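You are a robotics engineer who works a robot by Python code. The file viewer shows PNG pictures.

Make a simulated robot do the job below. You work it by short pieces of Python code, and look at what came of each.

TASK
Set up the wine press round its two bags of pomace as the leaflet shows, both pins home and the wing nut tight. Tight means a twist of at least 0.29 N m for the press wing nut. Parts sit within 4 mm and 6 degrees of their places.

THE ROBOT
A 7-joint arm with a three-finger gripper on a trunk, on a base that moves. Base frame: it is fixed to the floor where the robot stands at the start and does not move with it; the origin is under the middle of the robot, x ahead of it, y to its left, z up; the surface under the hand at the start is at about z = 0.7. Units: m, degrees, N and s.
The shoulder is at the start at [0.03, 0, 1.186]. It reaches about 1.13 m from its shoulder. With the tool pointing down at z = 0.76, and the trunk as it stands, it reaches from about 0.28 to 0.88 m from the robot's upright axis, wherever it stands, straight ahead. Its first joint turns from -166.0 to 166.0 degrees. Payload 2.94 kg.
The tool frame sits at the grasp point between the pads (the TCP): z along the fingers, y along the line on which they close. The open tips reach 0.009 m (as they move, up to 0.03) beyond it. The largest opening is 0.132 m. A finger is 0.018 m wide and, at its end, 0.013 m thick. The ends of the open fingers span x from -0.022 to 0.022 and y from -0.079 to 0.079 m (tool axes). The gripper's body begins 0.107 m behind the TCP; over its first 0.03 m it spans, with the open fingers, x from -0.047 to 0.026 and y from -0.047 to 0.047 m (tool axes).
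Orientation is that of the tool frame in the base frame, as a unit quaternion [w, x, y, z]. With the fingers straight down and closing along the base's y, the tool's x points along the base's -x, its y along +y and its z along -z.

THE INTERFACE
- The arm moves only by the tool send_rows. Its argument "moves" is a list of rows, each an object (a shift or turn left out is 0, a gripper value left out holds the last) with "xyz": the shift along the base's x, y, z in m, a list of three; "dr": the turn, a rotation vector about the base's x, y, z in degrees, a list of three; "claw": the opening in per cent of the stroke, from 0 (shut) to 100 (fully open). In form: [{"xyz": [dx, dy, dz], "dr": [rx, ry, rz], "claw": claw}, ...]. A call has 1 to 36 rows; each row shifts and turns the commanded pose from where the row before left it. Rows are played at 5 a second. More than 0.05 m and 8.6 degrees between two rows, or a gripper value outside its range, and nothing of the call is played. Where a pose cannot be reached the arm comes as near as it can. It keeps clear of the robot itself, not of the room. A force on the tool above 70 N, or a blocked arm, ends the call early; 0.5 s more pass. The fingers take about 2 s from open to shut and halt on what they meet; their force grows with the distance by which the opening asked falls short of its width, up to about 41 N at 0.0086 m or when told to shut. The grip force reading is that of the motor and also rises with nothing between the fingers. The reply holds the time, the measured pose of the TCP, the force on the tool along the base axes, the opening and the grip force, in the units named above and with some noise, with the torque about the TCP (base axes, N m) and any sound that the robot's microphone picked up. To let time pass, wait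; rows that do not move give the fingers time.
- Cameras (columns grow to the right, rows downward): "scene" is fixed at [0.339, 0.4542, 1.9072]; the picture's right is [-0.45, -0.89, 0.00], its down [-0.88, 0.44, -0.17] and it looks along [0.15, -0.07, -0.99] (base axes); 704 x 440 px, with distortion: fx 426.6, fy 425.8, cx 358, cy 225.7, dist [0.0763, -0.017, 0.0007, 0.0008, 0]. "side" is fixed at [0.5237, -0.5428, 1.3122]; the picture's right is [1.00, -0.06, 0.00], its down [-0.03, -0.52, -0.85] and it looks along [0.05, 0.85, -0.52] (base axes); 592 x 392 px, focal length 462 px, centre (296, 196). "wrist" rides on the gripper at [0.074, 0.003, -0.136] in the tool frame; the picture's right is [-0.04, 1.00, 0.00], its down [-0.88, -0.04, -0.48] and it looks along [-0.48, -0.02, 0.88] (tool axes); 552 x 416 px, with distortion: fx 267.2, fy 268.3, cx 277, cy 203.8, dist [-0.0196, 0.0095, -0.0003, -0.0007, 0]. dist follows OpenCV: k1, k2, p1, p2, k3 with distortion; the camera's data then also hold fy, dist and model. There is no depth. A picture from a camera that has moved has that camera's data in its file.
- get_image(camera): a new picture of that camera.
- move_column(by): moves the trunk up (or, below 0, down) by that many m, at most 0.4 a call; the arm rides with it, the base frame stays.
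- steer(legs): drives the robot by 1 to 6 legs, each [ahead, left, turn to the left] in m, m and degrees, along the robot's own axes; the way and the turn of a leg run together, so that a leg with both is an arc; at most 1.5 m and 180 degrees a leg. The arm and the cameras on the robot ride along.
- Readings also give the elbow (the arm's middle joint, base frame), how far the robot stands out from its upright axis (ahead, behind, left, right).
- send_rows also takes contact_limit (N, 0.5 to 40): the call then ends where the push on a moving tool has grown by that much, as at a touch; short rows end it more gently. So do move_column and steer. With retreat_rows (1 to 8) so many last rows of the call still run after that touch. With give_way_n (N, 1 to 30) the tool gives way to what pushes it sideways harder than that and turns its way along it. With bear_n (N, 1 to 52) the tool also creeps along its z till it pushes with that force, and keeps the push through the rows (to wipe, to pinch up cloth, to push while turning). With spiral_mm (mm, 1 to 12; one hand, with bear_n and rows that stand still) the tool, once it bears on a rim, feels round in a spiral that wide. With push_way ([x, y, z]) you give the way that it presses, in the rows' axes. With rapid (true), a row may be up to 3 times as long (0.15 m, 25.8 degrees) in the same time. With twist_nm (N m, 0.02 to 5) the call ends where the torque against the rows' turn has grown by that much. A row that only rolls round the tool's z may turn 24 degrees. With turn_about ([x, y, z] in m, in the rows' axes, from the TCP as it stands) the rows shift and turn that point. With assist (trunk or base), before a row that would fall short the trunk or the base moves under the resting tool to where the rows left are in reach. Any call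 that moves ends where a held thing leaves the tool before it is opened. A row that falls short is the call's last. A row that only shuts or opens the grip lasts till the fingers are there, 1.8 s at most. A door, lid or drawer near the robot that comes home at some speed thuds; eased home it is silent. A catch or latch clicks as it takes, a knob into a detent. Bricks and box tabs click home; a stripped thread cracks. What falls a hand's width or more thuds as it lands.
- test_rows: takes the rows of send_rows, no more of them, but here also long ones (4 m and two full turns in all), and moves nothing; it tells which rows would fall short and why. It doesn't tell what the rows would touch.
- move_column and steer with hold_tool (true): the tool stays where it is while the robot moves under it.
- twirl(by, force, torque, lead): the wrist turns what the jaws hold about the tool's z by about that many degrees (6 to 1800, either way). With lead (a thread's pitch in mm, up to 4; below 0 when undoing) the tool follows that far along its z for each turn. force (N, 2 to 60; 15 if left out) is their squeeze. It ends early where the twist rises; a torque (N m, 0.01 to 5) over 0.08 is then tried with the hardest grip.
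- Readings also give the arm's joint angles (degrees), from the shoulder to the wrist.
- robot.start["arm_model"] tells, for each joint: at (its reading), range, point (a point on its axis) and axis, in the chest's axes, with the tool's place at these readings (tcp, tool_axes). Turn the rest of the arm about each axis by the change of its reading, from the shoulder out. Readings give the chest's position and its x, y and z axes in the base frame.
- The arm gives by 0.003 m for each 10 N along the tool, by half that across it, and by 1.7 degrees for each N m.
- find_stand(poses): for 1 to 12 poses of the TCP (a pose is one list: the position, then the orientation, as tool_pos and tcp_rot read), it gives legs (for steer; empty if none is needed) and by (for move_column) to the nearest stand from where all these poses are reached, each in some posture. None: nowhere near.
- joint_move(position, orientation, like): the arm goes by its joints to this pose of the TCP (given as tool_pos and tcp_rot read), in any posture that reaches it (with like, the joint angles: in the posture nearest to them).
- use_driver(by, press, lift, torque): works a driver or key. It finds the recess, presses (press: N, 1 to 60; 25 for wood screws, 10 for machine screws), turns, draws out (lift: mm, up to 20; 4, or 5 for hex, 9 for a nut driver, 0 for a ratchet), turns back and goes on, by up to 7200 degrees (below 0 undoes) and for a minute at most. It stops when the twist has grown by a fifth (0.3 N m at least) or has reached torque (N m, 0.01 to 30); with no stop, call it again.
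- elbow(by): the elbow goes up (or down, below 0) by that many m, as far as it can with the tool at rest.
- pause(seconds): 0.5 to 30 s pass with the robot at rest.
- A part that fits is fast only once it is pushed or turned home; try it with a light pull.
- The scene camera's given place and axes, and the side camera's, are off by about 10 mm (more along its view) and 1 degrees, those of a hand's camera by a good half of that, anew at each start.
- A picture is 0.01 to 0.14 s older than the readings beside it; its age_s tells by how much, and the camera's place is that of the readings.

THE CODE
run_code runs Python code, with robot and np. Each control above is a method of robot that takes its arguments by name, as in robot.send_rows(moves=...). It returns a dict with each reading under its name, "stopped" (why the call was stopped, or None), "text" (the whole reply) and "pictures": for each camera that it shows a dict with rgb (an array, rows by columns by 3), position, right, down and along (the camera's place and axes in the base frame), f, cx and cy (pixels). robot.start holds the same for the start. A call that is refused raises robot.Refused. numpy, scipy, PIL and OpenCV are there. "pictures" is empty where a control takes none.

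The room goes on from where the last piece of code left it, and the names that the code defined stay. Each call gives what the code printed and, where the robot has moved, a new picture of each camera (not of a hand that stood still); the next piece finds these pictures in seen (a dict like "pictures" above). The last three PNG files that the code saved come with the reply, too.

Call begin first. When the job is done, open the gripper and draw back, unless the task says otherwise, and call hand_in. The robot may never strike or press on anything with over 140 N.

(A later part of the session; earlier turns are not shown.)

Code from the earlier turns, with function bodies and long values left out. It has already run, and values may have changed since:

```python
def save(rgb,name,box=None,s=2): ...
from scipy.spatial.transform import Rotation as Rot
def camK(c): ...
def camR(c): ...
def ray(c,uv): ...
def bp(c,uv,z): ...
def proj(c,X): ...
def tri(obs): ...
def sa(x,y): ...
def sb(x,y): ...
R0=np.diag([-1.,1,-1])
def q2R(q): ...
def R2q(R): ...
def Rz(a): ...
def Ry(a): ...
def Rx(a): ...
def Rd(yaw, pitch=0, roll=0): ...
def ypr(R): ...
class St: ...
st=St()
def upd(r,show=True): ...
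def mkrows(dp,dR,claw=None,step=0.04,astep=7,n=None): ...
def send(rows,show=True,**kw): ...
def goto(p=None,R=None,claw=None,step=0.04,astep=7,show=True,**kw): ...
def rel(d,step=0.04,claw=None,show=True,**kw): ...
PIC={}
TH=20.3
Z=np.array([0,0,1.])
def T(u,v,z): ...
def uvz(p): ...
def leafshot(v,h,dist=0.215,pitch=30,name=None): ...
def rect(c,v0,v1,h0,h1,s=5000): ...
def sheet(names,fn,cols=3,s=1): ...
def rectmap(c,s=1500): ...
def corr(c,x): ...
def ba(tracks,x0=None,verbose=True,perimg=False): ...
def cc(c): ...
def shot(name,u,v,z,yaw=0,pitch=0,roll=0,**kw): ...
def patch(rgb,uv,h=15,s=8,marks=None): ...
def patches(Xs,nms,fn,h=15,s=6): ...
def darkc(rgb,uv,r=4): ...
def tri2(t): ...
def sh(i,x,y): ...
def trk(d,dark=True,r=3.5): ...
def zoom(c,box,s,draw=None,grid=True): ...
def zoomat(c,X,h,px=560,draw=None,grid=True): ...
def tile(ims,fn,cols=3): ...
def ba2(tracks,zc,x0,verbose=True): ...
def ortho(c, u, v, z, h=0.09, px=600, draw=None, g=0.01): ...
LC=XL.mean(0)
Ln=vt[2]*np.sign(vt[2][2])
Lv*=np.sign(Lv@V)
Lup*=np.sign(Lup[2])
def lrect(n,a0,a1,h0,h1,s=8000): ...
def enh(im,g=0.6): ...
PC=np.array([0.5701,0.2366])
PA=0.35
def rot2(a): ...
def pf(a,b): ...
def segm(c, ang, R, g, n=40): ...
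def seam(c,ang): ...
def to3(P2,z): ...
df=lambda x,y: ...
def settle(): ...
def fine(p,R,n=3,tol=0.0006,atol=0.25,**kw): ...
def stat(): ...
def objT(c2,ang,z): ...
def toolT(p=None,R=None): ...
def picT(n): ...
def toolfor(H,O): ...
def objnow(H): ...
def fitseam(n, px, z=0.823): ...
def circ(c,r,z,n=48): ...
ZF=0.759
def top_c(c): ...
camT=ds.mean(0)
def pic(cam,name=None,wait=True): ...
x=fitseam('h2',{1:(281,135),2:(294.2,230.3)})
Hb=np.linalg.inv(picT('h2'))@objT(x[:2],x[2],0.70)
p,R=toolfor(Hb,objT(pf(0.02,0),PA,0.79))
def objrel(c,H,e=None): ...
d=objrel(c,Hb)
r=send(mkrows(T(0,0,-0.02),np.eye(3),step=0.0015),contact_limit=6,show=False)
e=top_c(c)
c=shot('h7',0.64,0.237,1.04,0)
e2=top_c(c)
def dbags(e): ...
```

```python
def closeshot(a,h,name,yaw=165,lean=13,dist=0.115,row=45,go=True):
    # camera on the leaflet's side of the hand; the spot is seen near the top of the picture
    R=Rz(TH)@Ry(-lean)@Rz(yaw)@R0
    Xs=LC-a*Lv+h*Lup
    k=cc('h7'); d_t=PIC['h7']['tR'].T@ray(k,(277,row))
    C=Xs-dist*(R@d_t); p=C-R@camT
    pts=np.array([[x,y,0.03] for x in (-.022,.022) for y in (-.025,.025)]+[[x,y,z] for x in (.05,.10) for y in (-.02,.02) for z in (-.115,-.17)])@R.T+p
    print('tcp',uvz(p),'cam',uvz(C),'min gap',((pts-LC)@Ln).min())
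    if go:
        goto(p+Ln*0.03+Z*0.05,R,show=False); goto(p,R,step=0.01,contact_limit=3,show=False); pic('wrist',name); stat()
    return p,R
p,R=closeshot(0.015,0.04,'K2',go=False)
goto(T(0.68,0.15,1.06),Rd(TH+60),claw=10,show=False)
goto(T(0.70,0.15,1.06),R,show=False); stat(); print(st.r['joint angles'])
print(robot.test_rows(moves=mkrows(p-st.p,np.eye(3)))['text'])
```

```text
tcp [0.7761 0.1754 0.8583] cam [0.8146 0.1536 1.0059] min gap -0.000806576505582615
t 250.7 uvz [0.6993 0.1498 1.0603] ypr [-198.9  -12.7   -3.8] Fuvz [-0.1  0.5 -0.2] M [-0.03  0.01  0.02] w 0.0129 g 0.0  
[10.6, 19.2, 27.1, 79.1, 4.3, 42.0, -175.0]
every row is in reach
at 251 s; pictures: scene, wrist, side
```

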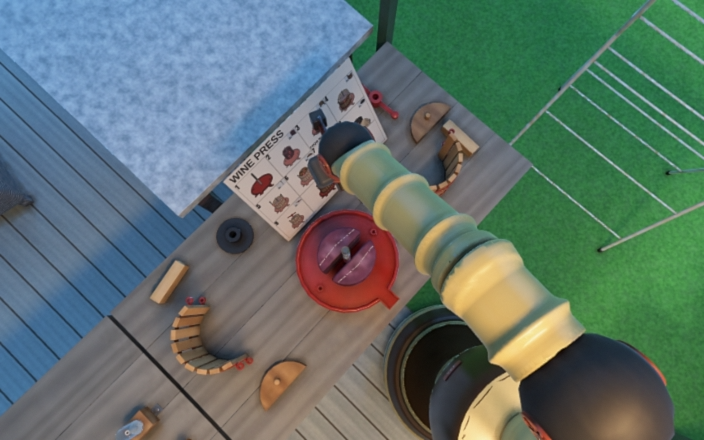

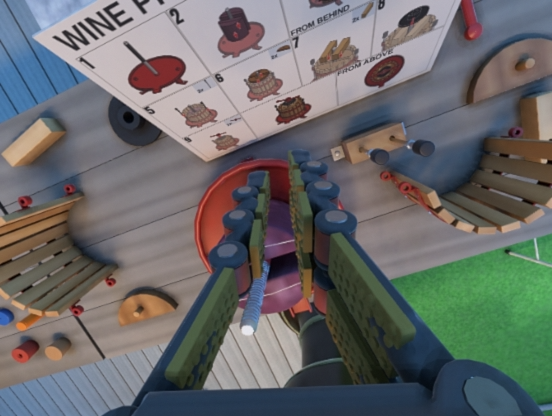

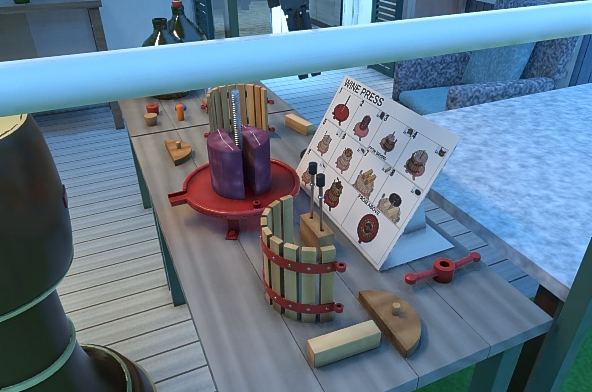

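```python
def bestclose(a,h,yaw=150,gap=0.025):
    best=None; k=cc('h7'); Rc_t=PIC['h7']['tR'].T@camR(k)
    Xs=LC-a*Lv+h*Lup
    for lean in range(-10,50,5):
        for row in (70,100,130):
            R=Rz(TH)@Ry(-lean)@Rz(yaw)@R0; d_t=PIC['h7']['tR'].T@ray(k,(277,row))
            for dist in np.arange(0.1,0.25,0.005):
                C=Xs-dist*(R@d_t); p=C-R@camT
                pts=np.array([[x,y,0.03] for x in (-.022,.022) for y in (-.025,.025)]+[[x,y,z] for x in (.05,.10) for y in (-.02,.02) for z in (-.115,-.17)])@R.T+p
                if ((pts-LC)@Ln).min()>gap: break
            kk=dict(k); kk['position']=C; kk['right'],kk['down'],kk['along']=(R@Rc_t).T
            J=np.array([proj(kk,Xs+0.001*e)-proj(kk,Xs) for e in (Lv,Lup)]); s=np.linalg.svd(J)[1]
            if best is None or s.prod()>best[0].prod(): best=(s,lean,row,dist,p,R)
    print(best[:4],uvz(best[4])); return best[4],best[5]
p,R=bestclose(0.015,0.045)
goto(p+Ln*0.03+Z*0.05,R,show=False); goto(p,R,step=0.01,contact_limit=3,show=False); pic('wrist','K2'); stat()
save(enh(lrect('K2',-0.02,0.05,0.005,0.075,16000),0.55),'a.png',None,1)
```

```text
(array([1.7198, 1.5572]), 40, 70, np.float64(0.18500000000000008)) [0.7715 0.188  0.9013]
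t 257.0 uvz [0.7693 0.1923 0.898 ] ypr [144.1 -34.2 -21.6] Fuvz [-0.1 -0.6 -0.4] M [ 0.02 -0.04  0.01] w 0.0129 g 0.0
at 257 s; pictures: scene, wrist, side, a.png
```

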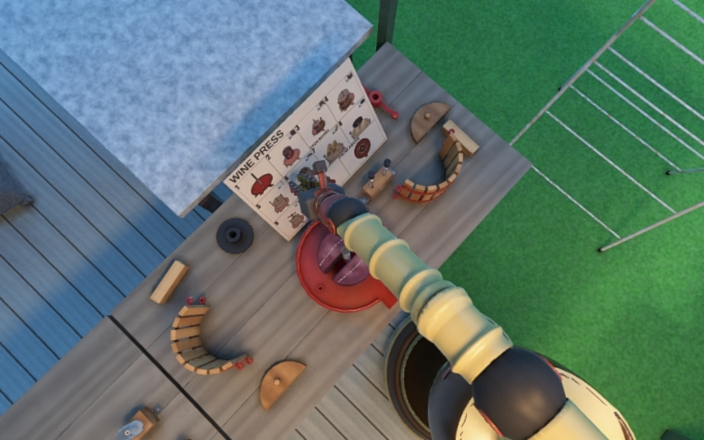

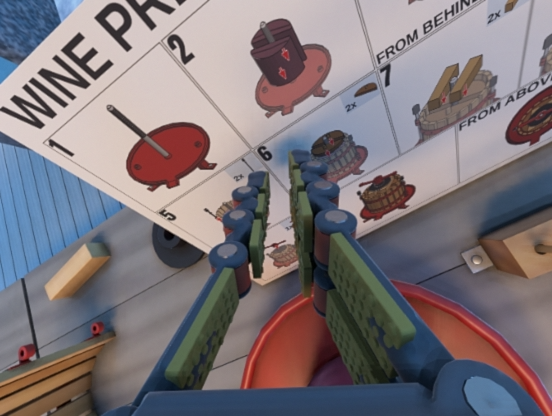

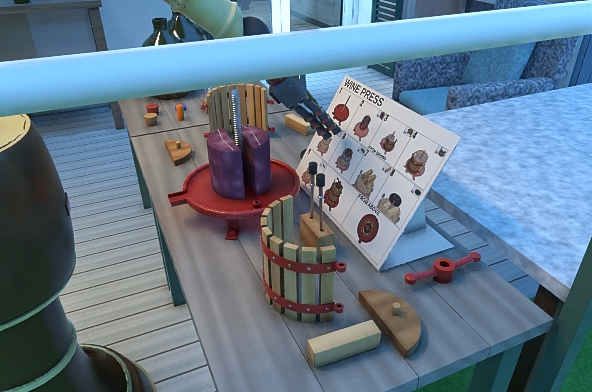

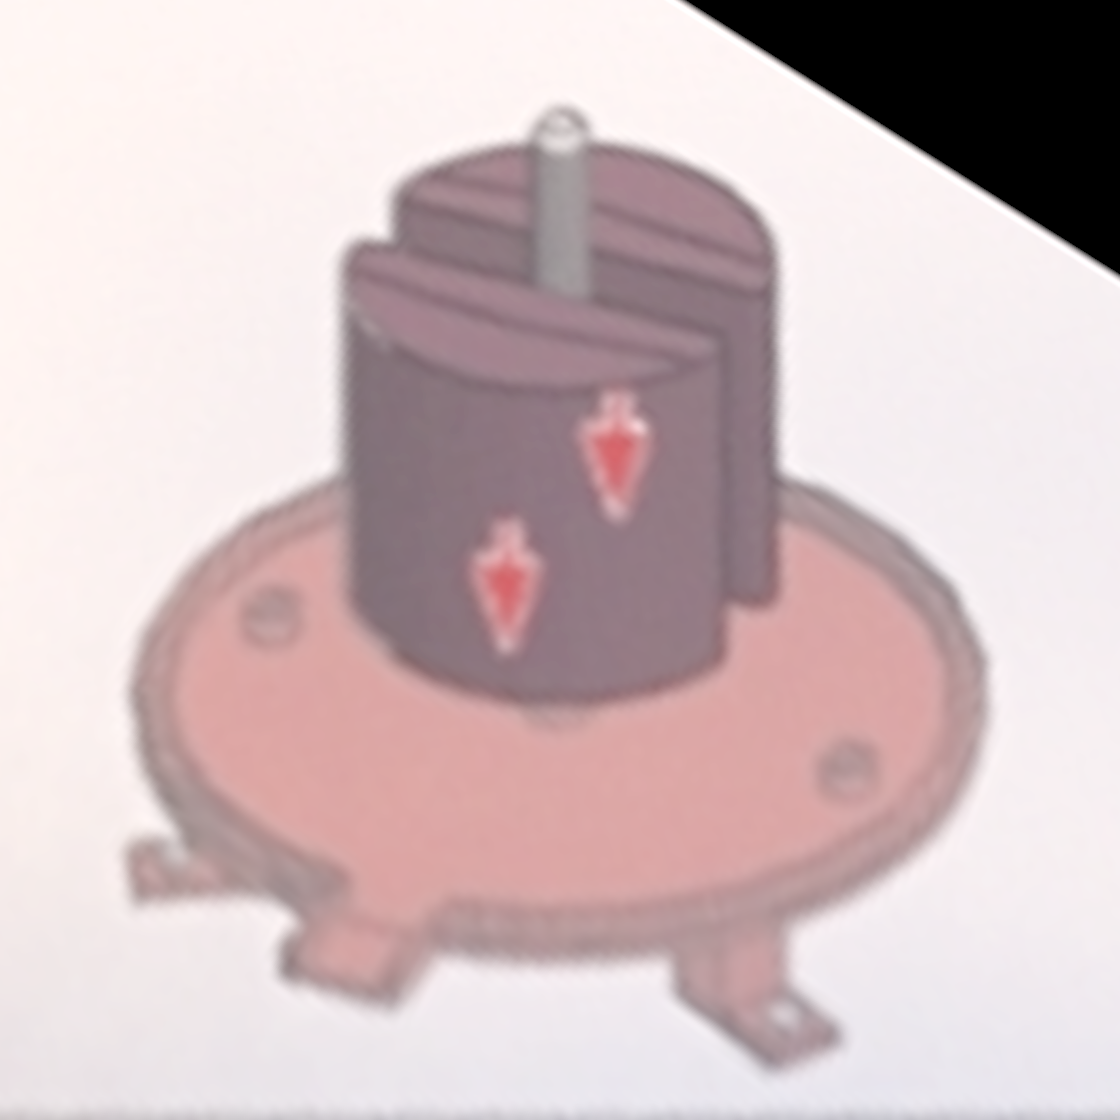

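```python
goto(st.p+Ln*0.02+Z*0.16,None,step=0.02,show=False)
goto(T(0.72,0.30,1.08),Rd(TH+90),claw=60,show=False)
shot('m0',0.70,0.66,0.97,0,-20)
shot('m1',0.68,0.72,0.95,90,0)
tile([ortho(n,0.68,0.63,0.86,0.12,900) for n in ['m0','m1']],'a.png',2)
tile([ortho(n,0.58,-0.095,0.86,0.12,900) for n in ['r2','r5']],'b.png',2)
```

```text
m0 [0.7043 0.6519 0.9728] [ 22.2 -20.   -0.1] [-0.57, -0.97, 1.66] None
m1 [0.6749 0.7172 0.9504] [110.5   0.4   0.2] [-0.09, -0.09, -0.04] None
at 272 s; pictures: scene, wrist, side, a.png, b.png
```

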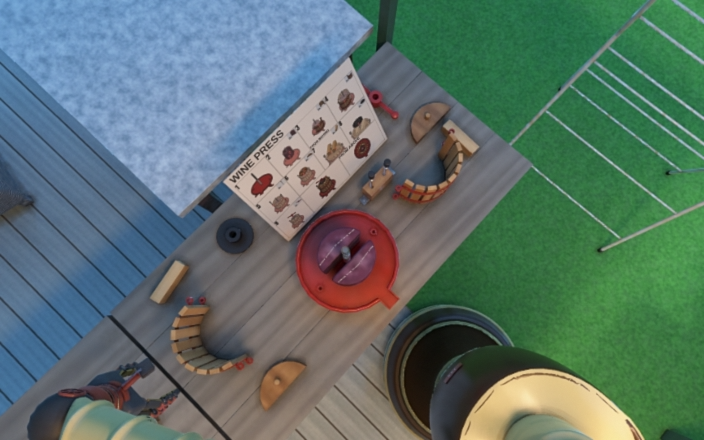

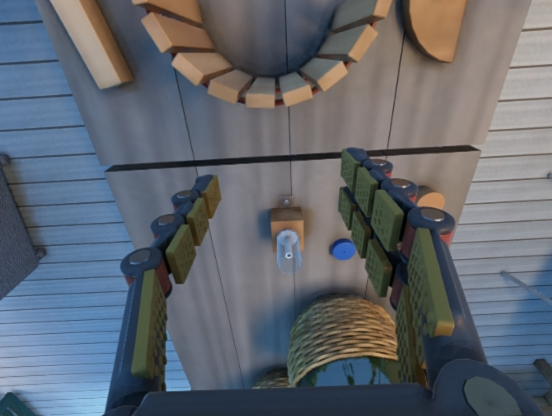

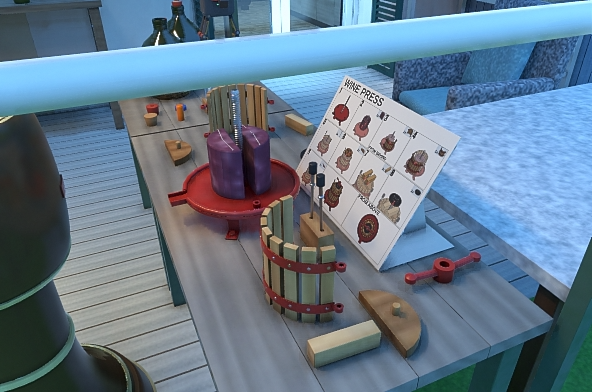

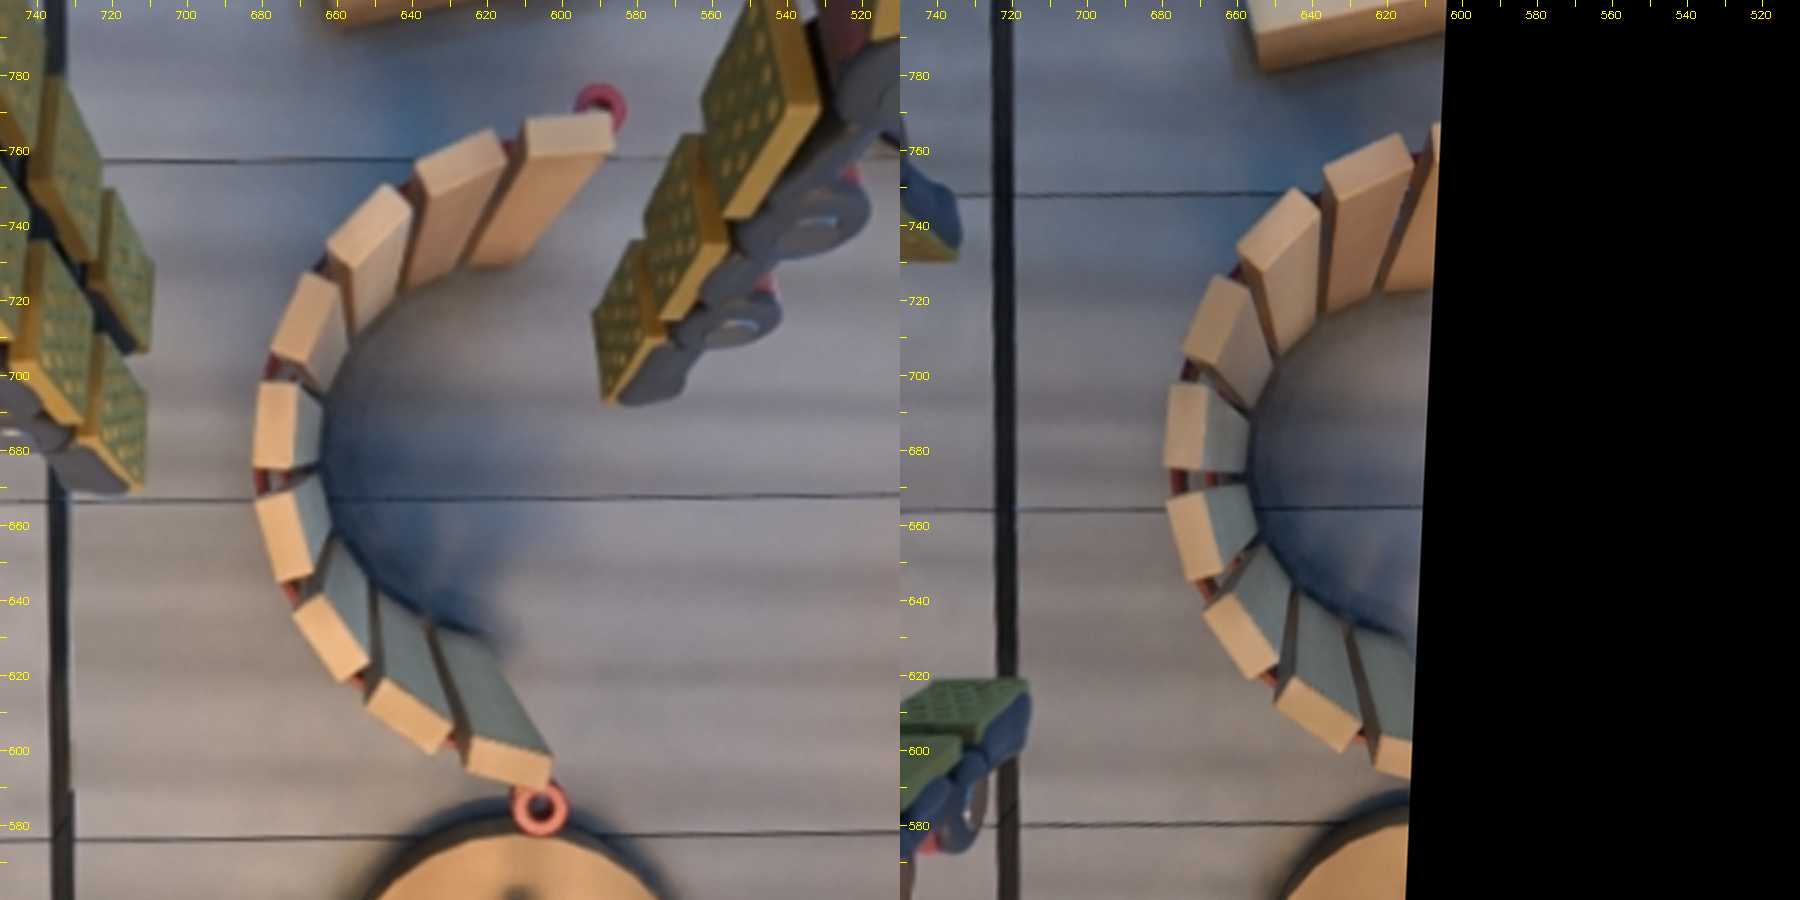

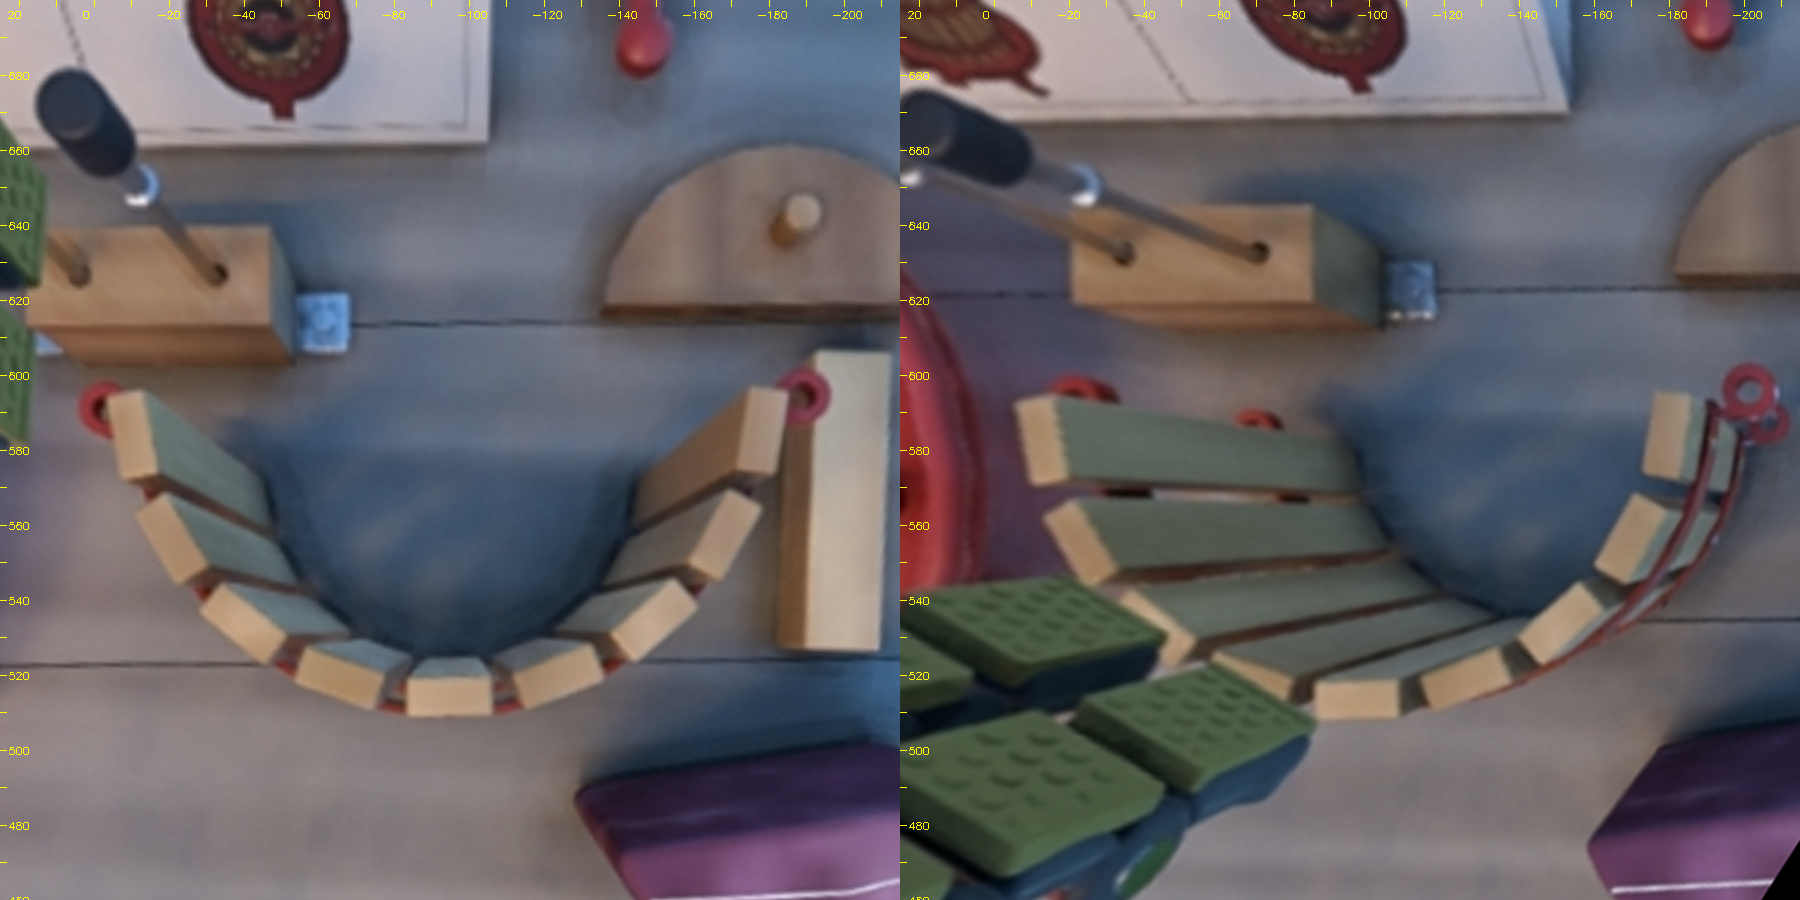

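```python
from scipy.optimize import minimize
from scipy.ndimage import map_coordinates, gaussian_filter
def staves(c,ang,ri=0.080,ro=0.090,w=0.023):
    out=[]
    for i in range(-4,5):
        out.append(np.array(c)+np.array([[ri,-w/2],[ro,-w/2],[ro,w/2],[ri,w/2],[ri,-w/2]])@rot2(ang+20*i).T)
    return out
def densify(polys3,step=0.002):
    Pp=[];Tt=[]
    for L in polys3:
        for a,b in zip(L[:-1],L[1:]):
            n=max(1,int(round(np.linalg.norm(b-a)/step))); t=(np.arange(n)+.5)/n
            Pp.append(a+(b-a)*t[:,None]); Tt.append(np.tile((b-a)/np.linalg.norm(b-a),(n,1)))
    return np.vstack(Pp),np.vstack(Tt)
def edgefit(cams,model,x0,scale,sigs=(1.5,0.7),masks=None,free=None,cap=25):
    # model(x)-> list of 3D polylines
    x=np.array(x0,float); scale=np.array(scale,float); free=np.nonzero(scale)[0]
    ks=[cc(c) for c in cams]
    L0=model(x); ns=[[max(1,int(round(np.linalg.norm(b-a)/0.002))) for a,b in zip(L[:-1],L[1:])] for L in L0]
    ia=[];tt=[];o=0
    for L,nn in zip(L0,ns):
        for j,n in enumerate(nn): ia+= [o+j]*n; tt+=list((np.arange(n)+.5)/n)
        o+=len(L)
    ia=np.array(ia);tt=np.array(tt)[:,None]
    for sg in sigs:
        Gs=[]
        for k in ks:
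            im=k['rgb'].astype(float)
            Gs.append([(gaussian_filter(im[...,j],sg,order=(0,1)),gaussian_filter(im[...,j],sg,order=(1,0))) for j in range(3)])
        def f(y):
            xx=x.copy(); xx[free]+=y*scale[free]
            Vx=np.vstack(model(xx)); Pp=Vx[ia]*(1-tt)+Vx[ia+1]*tt; Tt=Vx[ia+1]-Vx[ia]; Tt/=np.linalg.norm(Tt,axis=1)[:,None]
            tot=0
            for i,(k,Gk) in enumerate(zip(ks,Gs)):
                q=proj(k,Pp); d=proj(k,Pp+Tt*1e-4)-q; d/=np.linalg.norm(d,axis=1)[:,None]+1e-12
                co=[q[:,1],q[:,0]]
                g=np.sqrt(sum((map_coordinates(gx,co,order=1)*d[:,1]-map_coordinates(gy,co,order=1)*d[:,0])**2 for gx,gy in Gk))
                w=1 if masks is None else map_coordinates(masks[i],co,order=0)/255.
                tot+=(w*np.log1p(g/cap*3)).mean()
            return -tot/len(ks)
        n=len(free)
        s=minimize(f,np.zeros(n),method='Nelder-Mead',options=dict(initial_simplex=np.r_[np.zeros((1,n)),np.eye(n)]*sg,xatol=0.02,fatol=1e-5,maxiter=600))
        x[free]+=s.x*scale[free]
    return x,-s.fun
def halfmodel(x): return [to3(s,x[3]) for s in staves(x[:2],x[2],*x[4:])]
x1,sc=edgefit(['r1','r2','r3','r5'],halfmodel,[0.5985,-0.0945,180,0.86,0.08,0.09,0.023],[.001,.001,.5,.001,.0005,.0005,.0005]); print(x1,sc)
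x2,sc=edgefit(['l1','l2','l3','l4','l5','m1'],halfmodel,[0.6775,0.590,84.3,0.86,0.08,0.09,0.023],[.001,.001,.5,.001,.0005,.0005,.0005]); print(x2,sc)
tile([ortho('r2',0.58,-0.095,x1[3],0.12,900,staves(x1[:2],x1[2],*x1[4:])),ortho('l2',0.68,0.63,x2[3],0.12,900,staves(x2[:2],x2[2],*x2[4:]))],'a.png',2)
```

```text
[  0.6002  -0.0941 180.2978   0.8576   0.0807   0.0911   0.0227] 1.4610166208286917
[ 0.6781  0.5908 84.6363  0.8578  0.0803  0.0909  0.0227] 1.327702815637413
at 272 s; pictures: a.png
```

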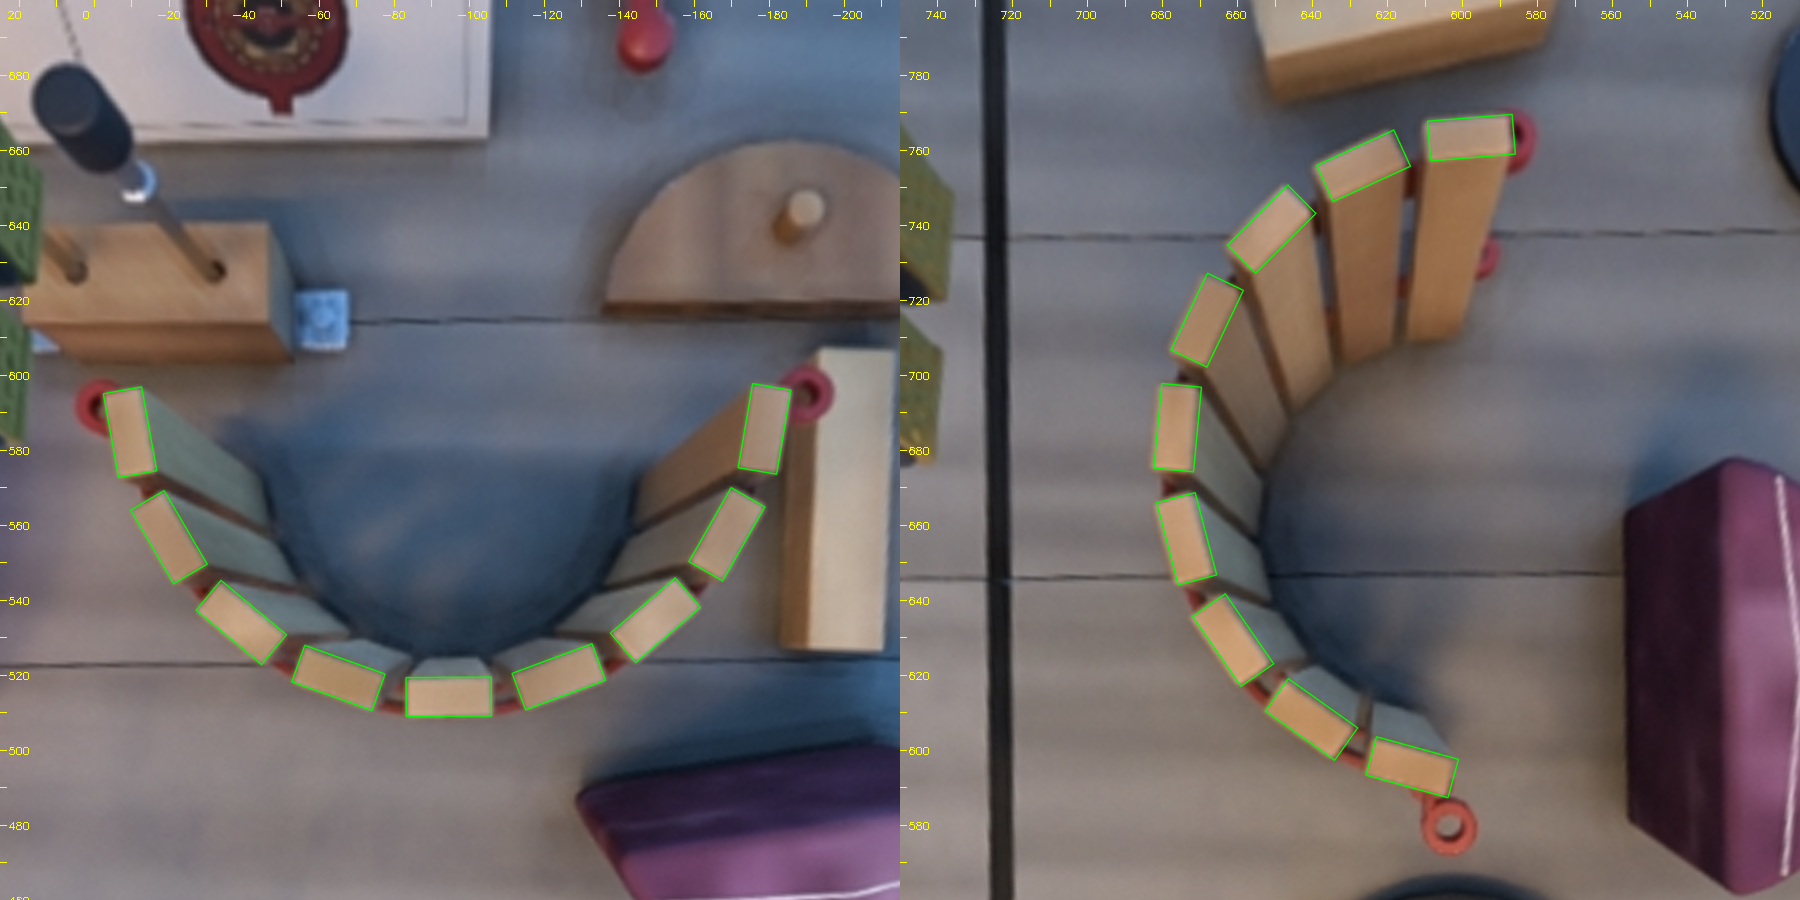

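```python
HS=(0.0803,0.0905,0.0227); HH=0.159
def halfm(x): return [to3(s,x[3]) for s in staves(x[:2],x[2],*HS)]
g=x2[:2]+rot2(x2[2])@[0.0854,0]; Rg=Rd(TH+x2[2]-90)
goto(T(g[0],g[1],0.97),Rg,claw=30,show=False)
goto(T(g[0],g[1],0.915),Rg,show=False)
pic('wrist','n1'); stat()
x,sc=edgefit(['n1'],halfm,[*x2[:3],0.859],[.001,.001,.5,0.001]); print(x,sc)
tile([ortho('n1',0.68,0.63,x[3],0.12,900,staves(x[:2],x[2],*HS))],'a.png',1)
```

```text
t 276.6 uvz [0.6882 0.6771 0.9134] ypr [-5.4  0.2 -0.3] Fuvz [-0.  -0.2  0.5] M [ 0.01 -0.01  0.01] w 0.0398 g 0.1  
[ 0.6784  0.5922 84.5665  0.8593] 1.421325658887242
at 277 s; pictures: scene, wrist, side, a.png
```

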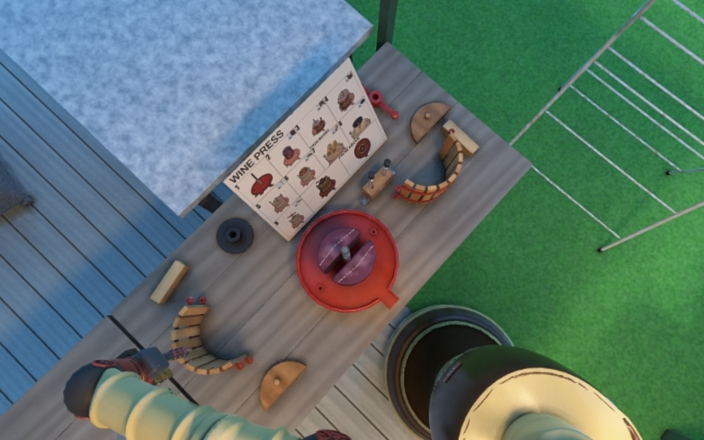

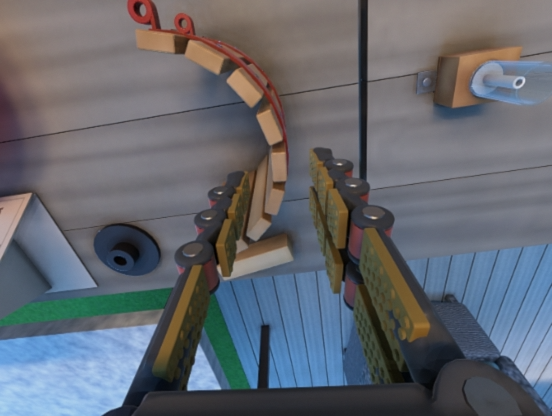

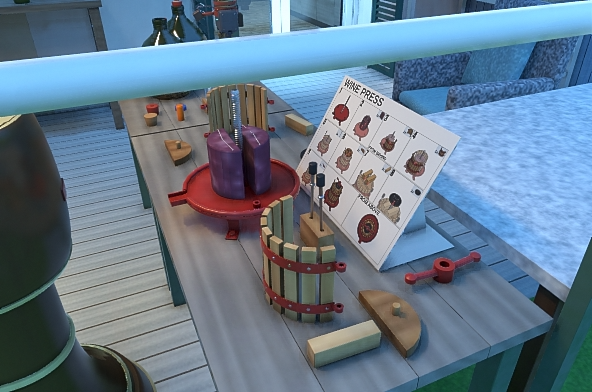

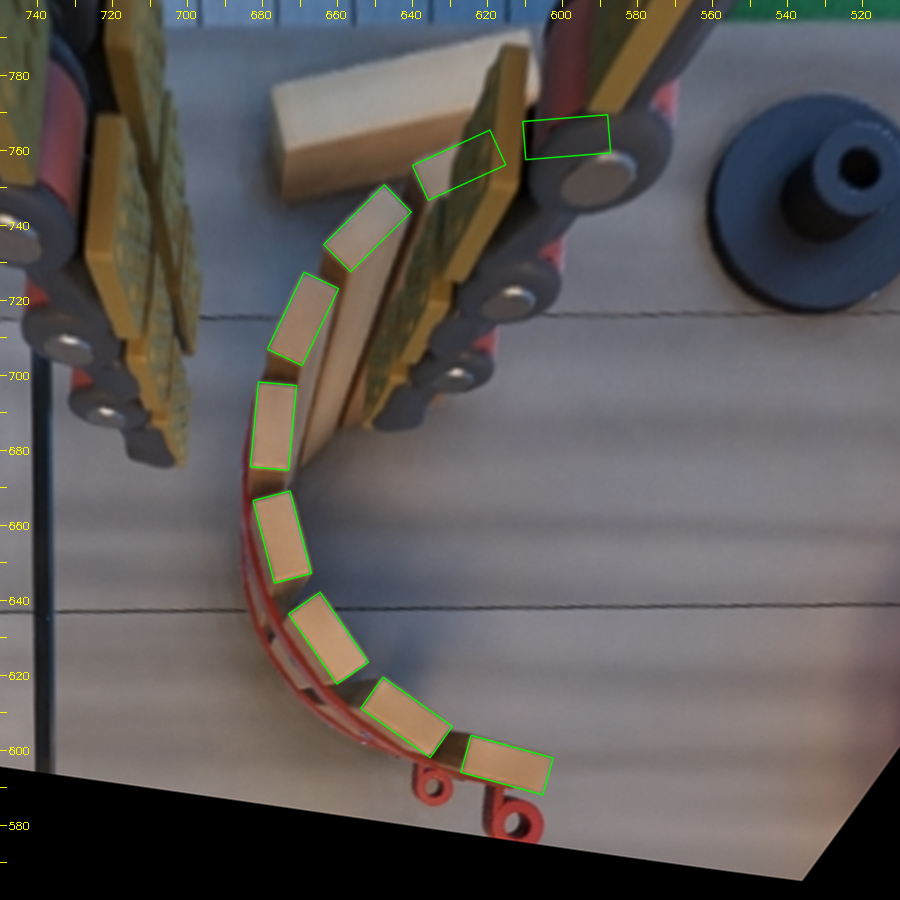

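```python
g=x[:2]+rot2(x[2])@[0.0854,0]
d=T(g[0],g[1],0.8665)-PIC['n1']['tp']; print(uvz(d))
rel(d,step=0.01,contact_limit=4,show=False); settle(); stat()
send([{'claw':14}],show=False); settle(); stat()
send([{'claw':0}],show=False); pic('wrist','n2'); stat()
rel([0,0,0.015],step=0.005,show=False); pic('wrist','n3'); stat()
tile([zoom(n,(80,0,380,260),3) for n in ['n2','n3']],'a.png',2)
```

```text
[-0.0009 -0.0002 -0.0465]
t 279.4 uvz [0.6862 0.676  0.867 ] ypr [-5.4  0.1 -0.2] Fuvz [-0.5 -0.2 -0.2] M [ 0.01 -0.    0.01] w 0.0398 g 0.1  
t 280.9 uvz [0.6862 0.6762 0.8673] ypr [-5.4  0.3 -0.4] Fuvz [-0.1 -0.1  0.3] M [-0.02  0.04 -0.03] w 0.0189 g 0.0  
t 282.6 uvz [0.6857 0.6762 0.8674] ypr [-5.4 -0.1 -0.2] Fuvz [-0.2  0.3  0.4] M [0.   0.18 0.03] w 0.0109 g 40.7  
t 284.1 uvz [0.6854 0.6746 0.8815] ypr [-5.5  0.3 -0.5] Fuvz [-0.1  0.2 -3.8] M [ 0.14 -0.02  0.  ] w 0.0109 g 40.6
at 284 s; pictures: scene, wrist, side, a.png
```

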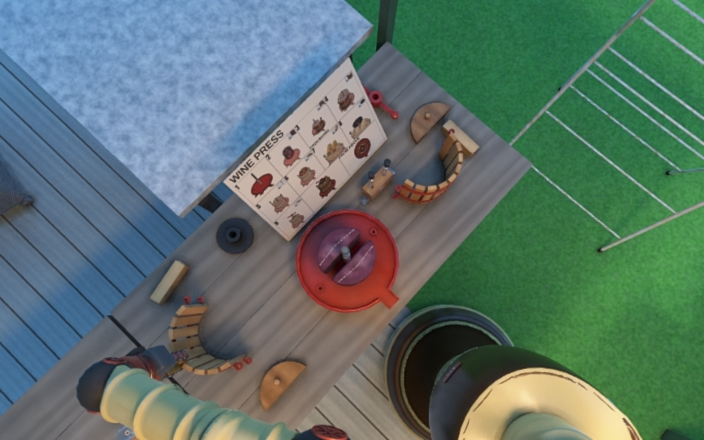

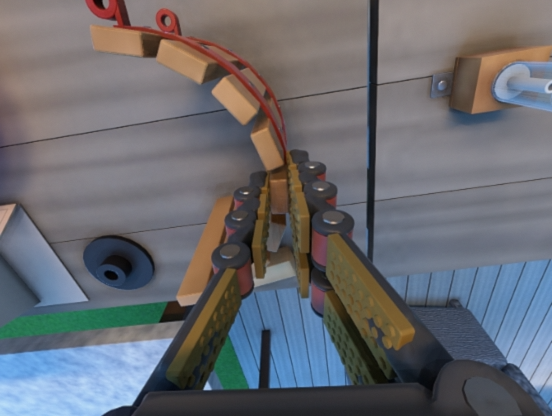

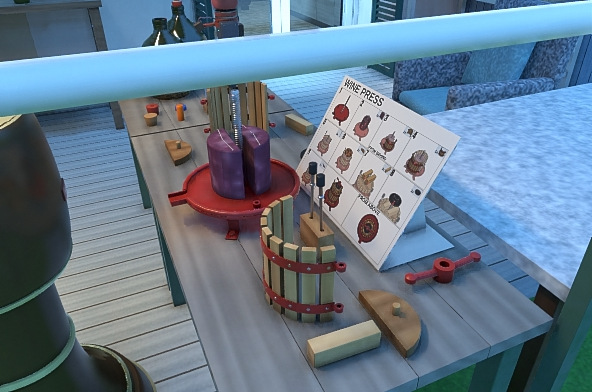

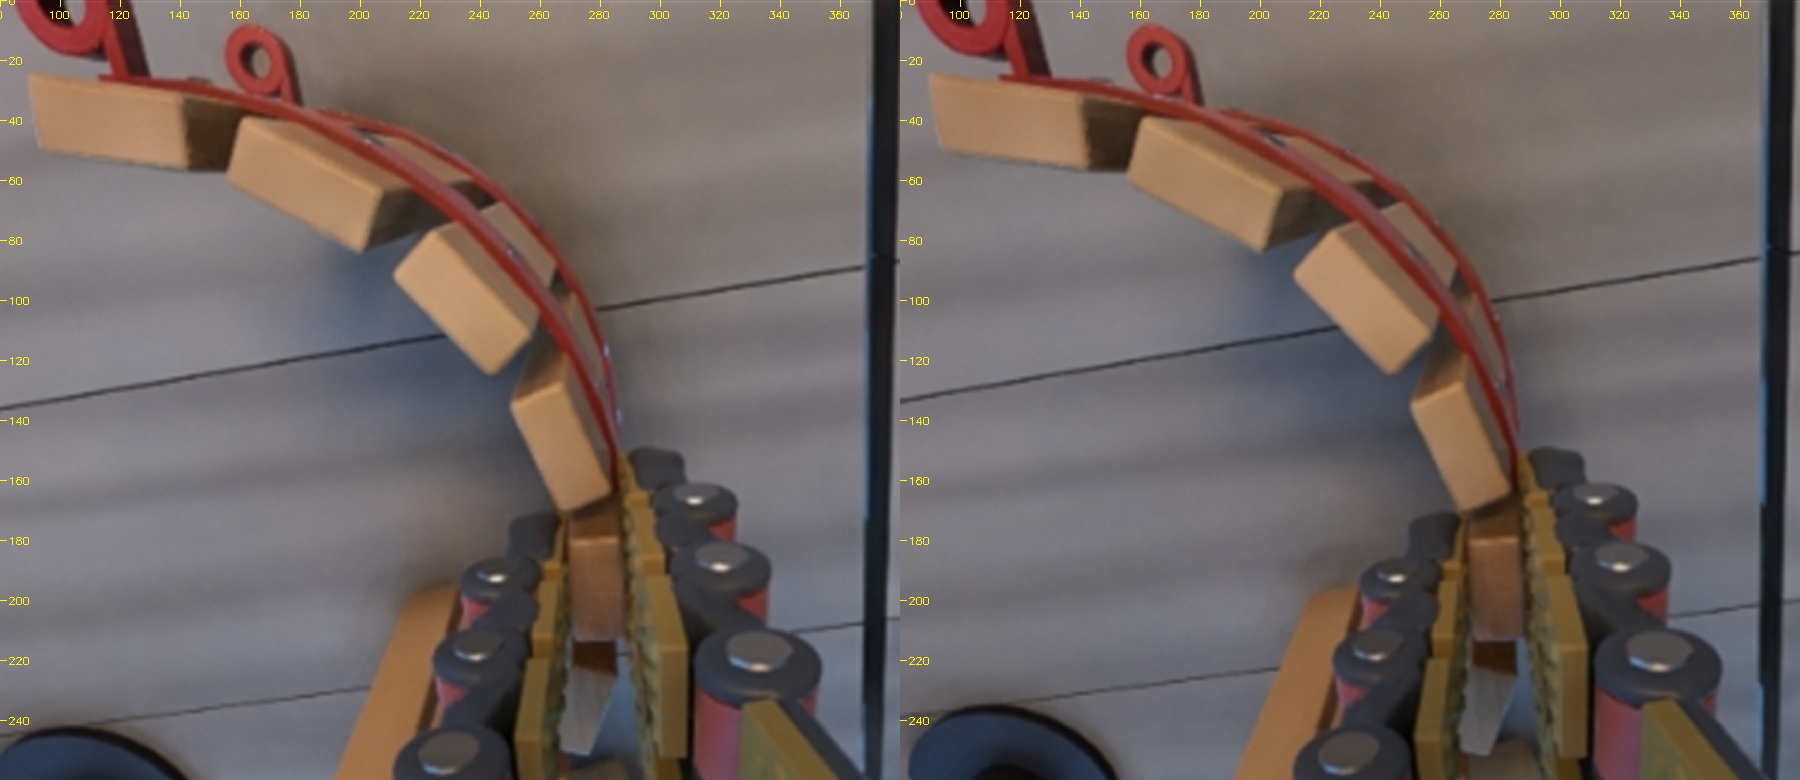

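```python
def halfm5(x): return [to3(s,x[3]) for s in staves(x[:2],x[2],*HS)[4:]]
xh,sc=edgefit(['n2'],halfm5,[*x[:3],0.859],[.001,.001,.5,0.001]); print(xh,sc)
def lugs(c,ang): return np.array(c)+np.array([[0,.104],[0,-.104]])@rot2(ang).T
lg=lugs(xh[:2],xh[2]); print(lg)
tile([zoom('n2',(80,0,380,260),4,halfm5(xh)+[circ(lg[0],0.0042,0.745),circ(lg[0],0.0085,0.745),circ(lg[0],0.0042,0.835),circ(lg[0],0.0085,0.835)])],'a.png',1)
Hh=np.linalg.inv(picT('n2'))@objT(xh[:2],xh[2],xh[3]-HH); print(Hh)
rel([0,0,0.19],step=0.03,show=False)
p,R=toolfor(Hh,objT(pf(0.05,0.2),PA,0.905)); print(uvz(p),ypr(R))
goto(p,R,step=0.02,astep=5,show=False)
p,R=toolfor(Hh,objT(pf(0.04,0),PA,0.905)); goto(p,R,step=0.02,show=False)
p,R=toolfor(Hh,objT(pf(0.02,0),PA,0.895)); goto(p,R,step=0.01,show=False)
c=pic('wrist','n4'); stat(); print(objnow(Hh))
```

```text
[ 0.678   0.591  84.4752  0.8578] 1.4629272923357768
[[0.5745 0.601 ]
 [0.7816 0.5809]]
[[-0.003   1.      0.0025 -0.0007]
 [ 1.      0.003  -0.0037 -0.0852]
 [-0.0037  0.0025 -1.      0.169 ]
 [ 0.      0.      0.      1.    ]]
[0.7047 0.4379 1.0737] [-69.1786  -0.1435  -0.2124]
t 295.2 uvz [0.676  0.2365 1.0627] ypr [-89.6  -0.2  -0.5] Fuvz [-0.2  0.1 -4.3] M [ 0.04 -0.11 -0.01] w 0.0109 g 41.0  
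(array([0.5892, 0.2357, 0.8945]), array([0.2109, 0.3308, 0.0369]))
at 295 s; pictures: scene, wrist, side, a.png
```

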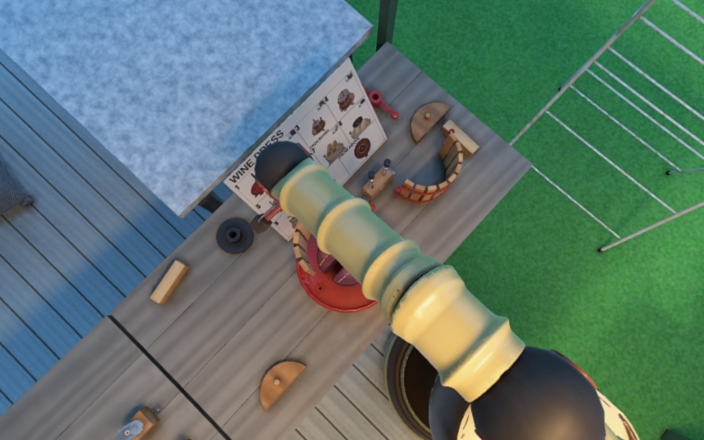

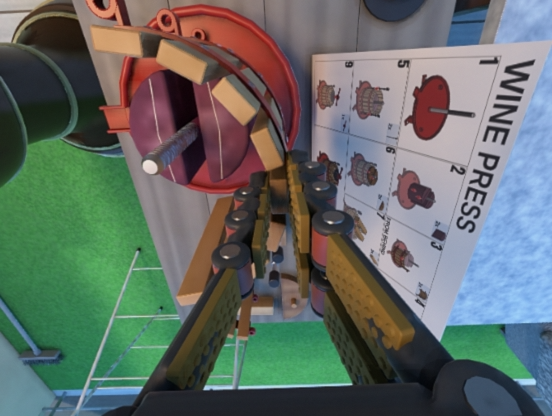

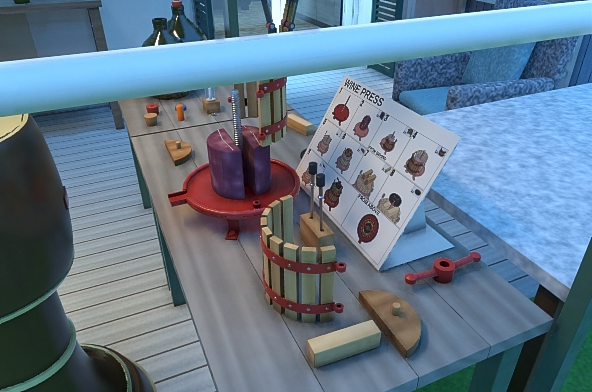

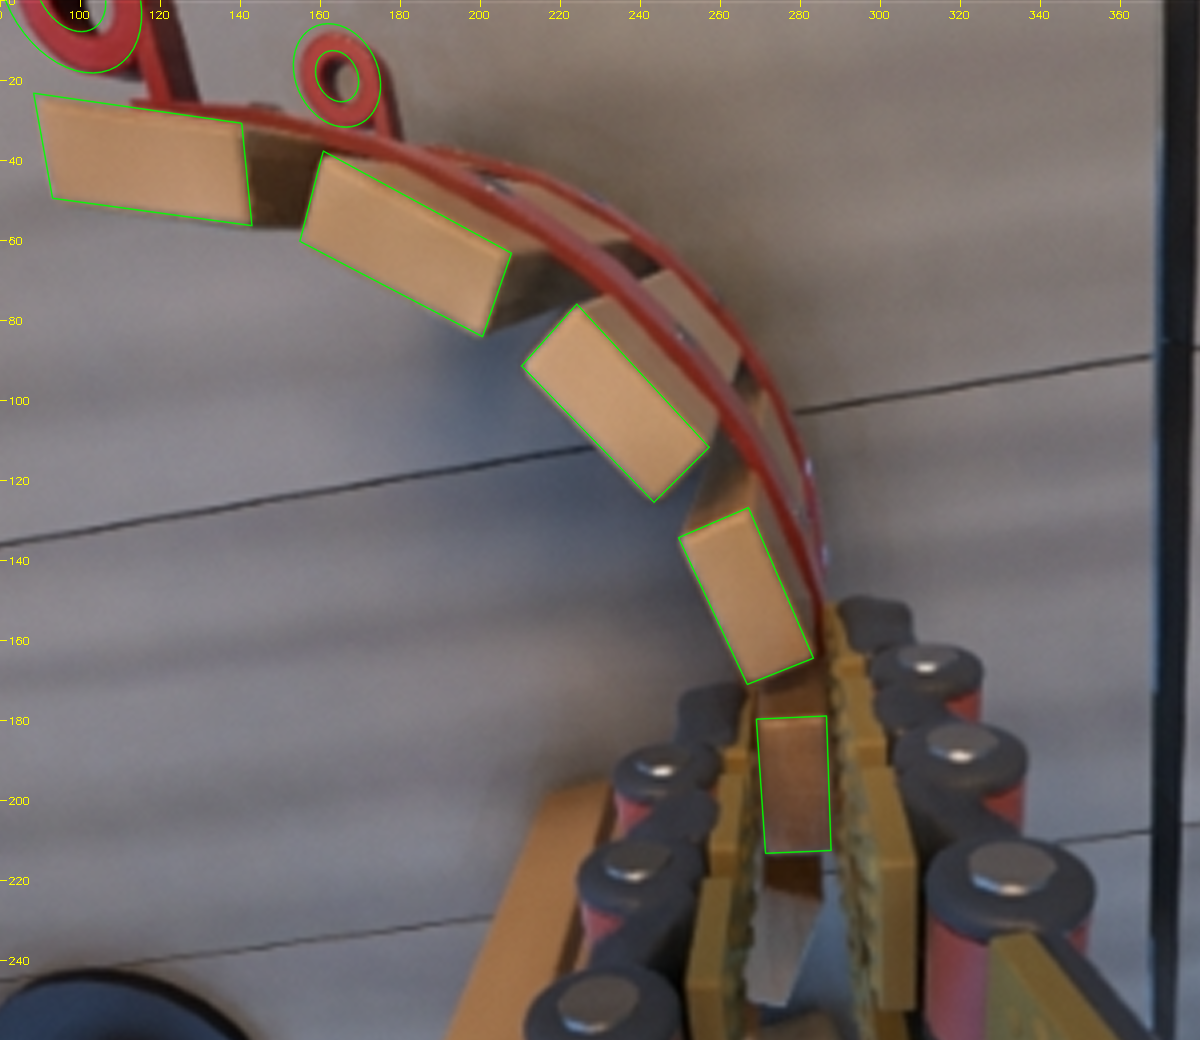

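```python
p,R=toolfor(Hh,objT(pf(0.015,0),PA,0.766)); goto(p,R,step=0.01,contact_limit=3,show=False); settle(); stat()
p,R=toolfor(Hh,objT(pf(0.0,0),PA,0.764)); goto(p,R,step=0.003,contact_limit=3,show=False)
c=pic('wrist','n5'); stat(); print(objnow(Hh))
SA,SB=pf(0,-.104),pf(0,.104)
tile([zoom('n5',(0,0,300,300),3.5,[circ(PC,0.0057,0.9926),circ(SB,0.0042,0.768),circ(SB,0.0085,0.768),circ(SA,0.0085,0.768)]),zoom('n5',(130,0,210,80),10,[circ(SB,0.0085,0.768)])],'a.png',2)
```

```text
t 301.3 uvz [0.6716 0.2383 0.9359] ypr [-89.7  -0.1  -0.2] Fuvz [ 0.1 -0.1 -4. ] M [ 0.01 -0.1   0.  ] w 0.0109 g 40.3  
t 303.7 uvz [0.6552 0.2384 0.9339] ypr [-89.7  -0.1  -0.2] Fuvz [-0.3 -0.4 -3.9] M [ 0.03 -0.11 -0.01] w 0.0109 g 41.0  
(array([0.5693, 0.2376, 0.7653]), array([ 0.1454,  0.0122, -0.0203]))
at 304 s; pictures: scene, wrist, side
```

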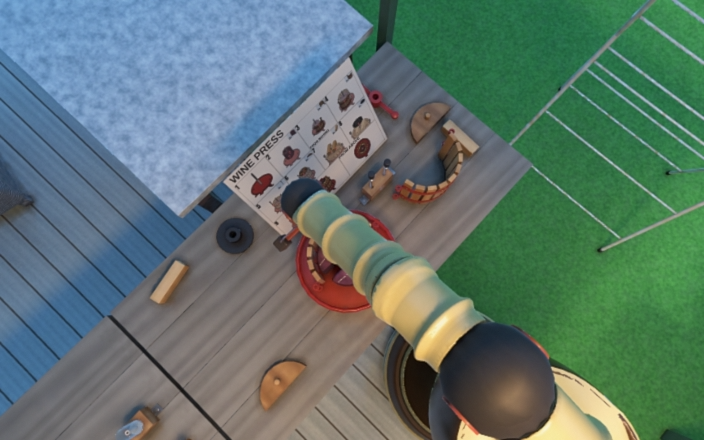

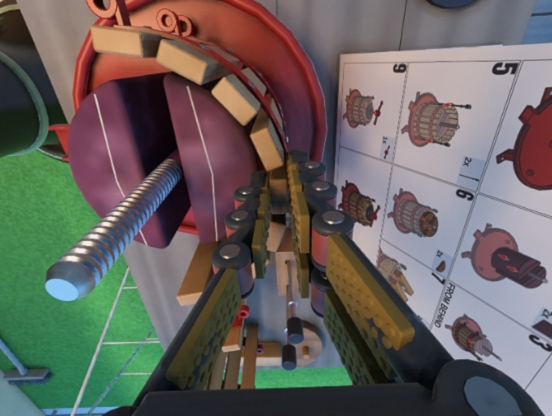

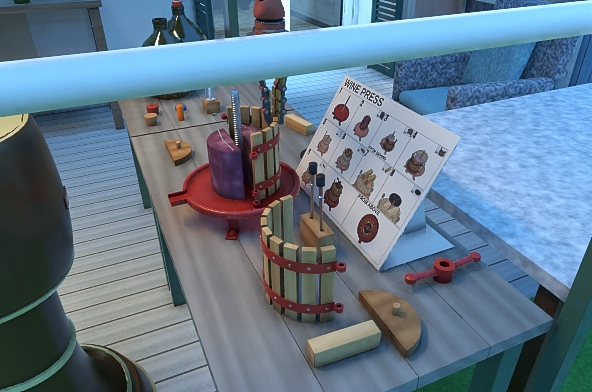

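```python
import os; print(os.listdir('.'))
print(top_c(c))
tile([zoom('n5',(0,0,300,310),3,[circ(PC,0.0057,0.9926),circ(SB,0.0042,0.768),circ(SB,0.0085,0.768),circ(SA,0.0085,0.768)]),zoom('n5',(130,0,210,80),10,[circ(SB,0.0085,0.768)])],'b.png',2)
```

```text
['now.json', '.link', '.new', 'a.png', '.mark', 'c.png', '.shown', 'printed.txt', 'pics', 'b.png']
[0.1655 0.2663 5.7459]
at 304 s; pictures: b.png
```

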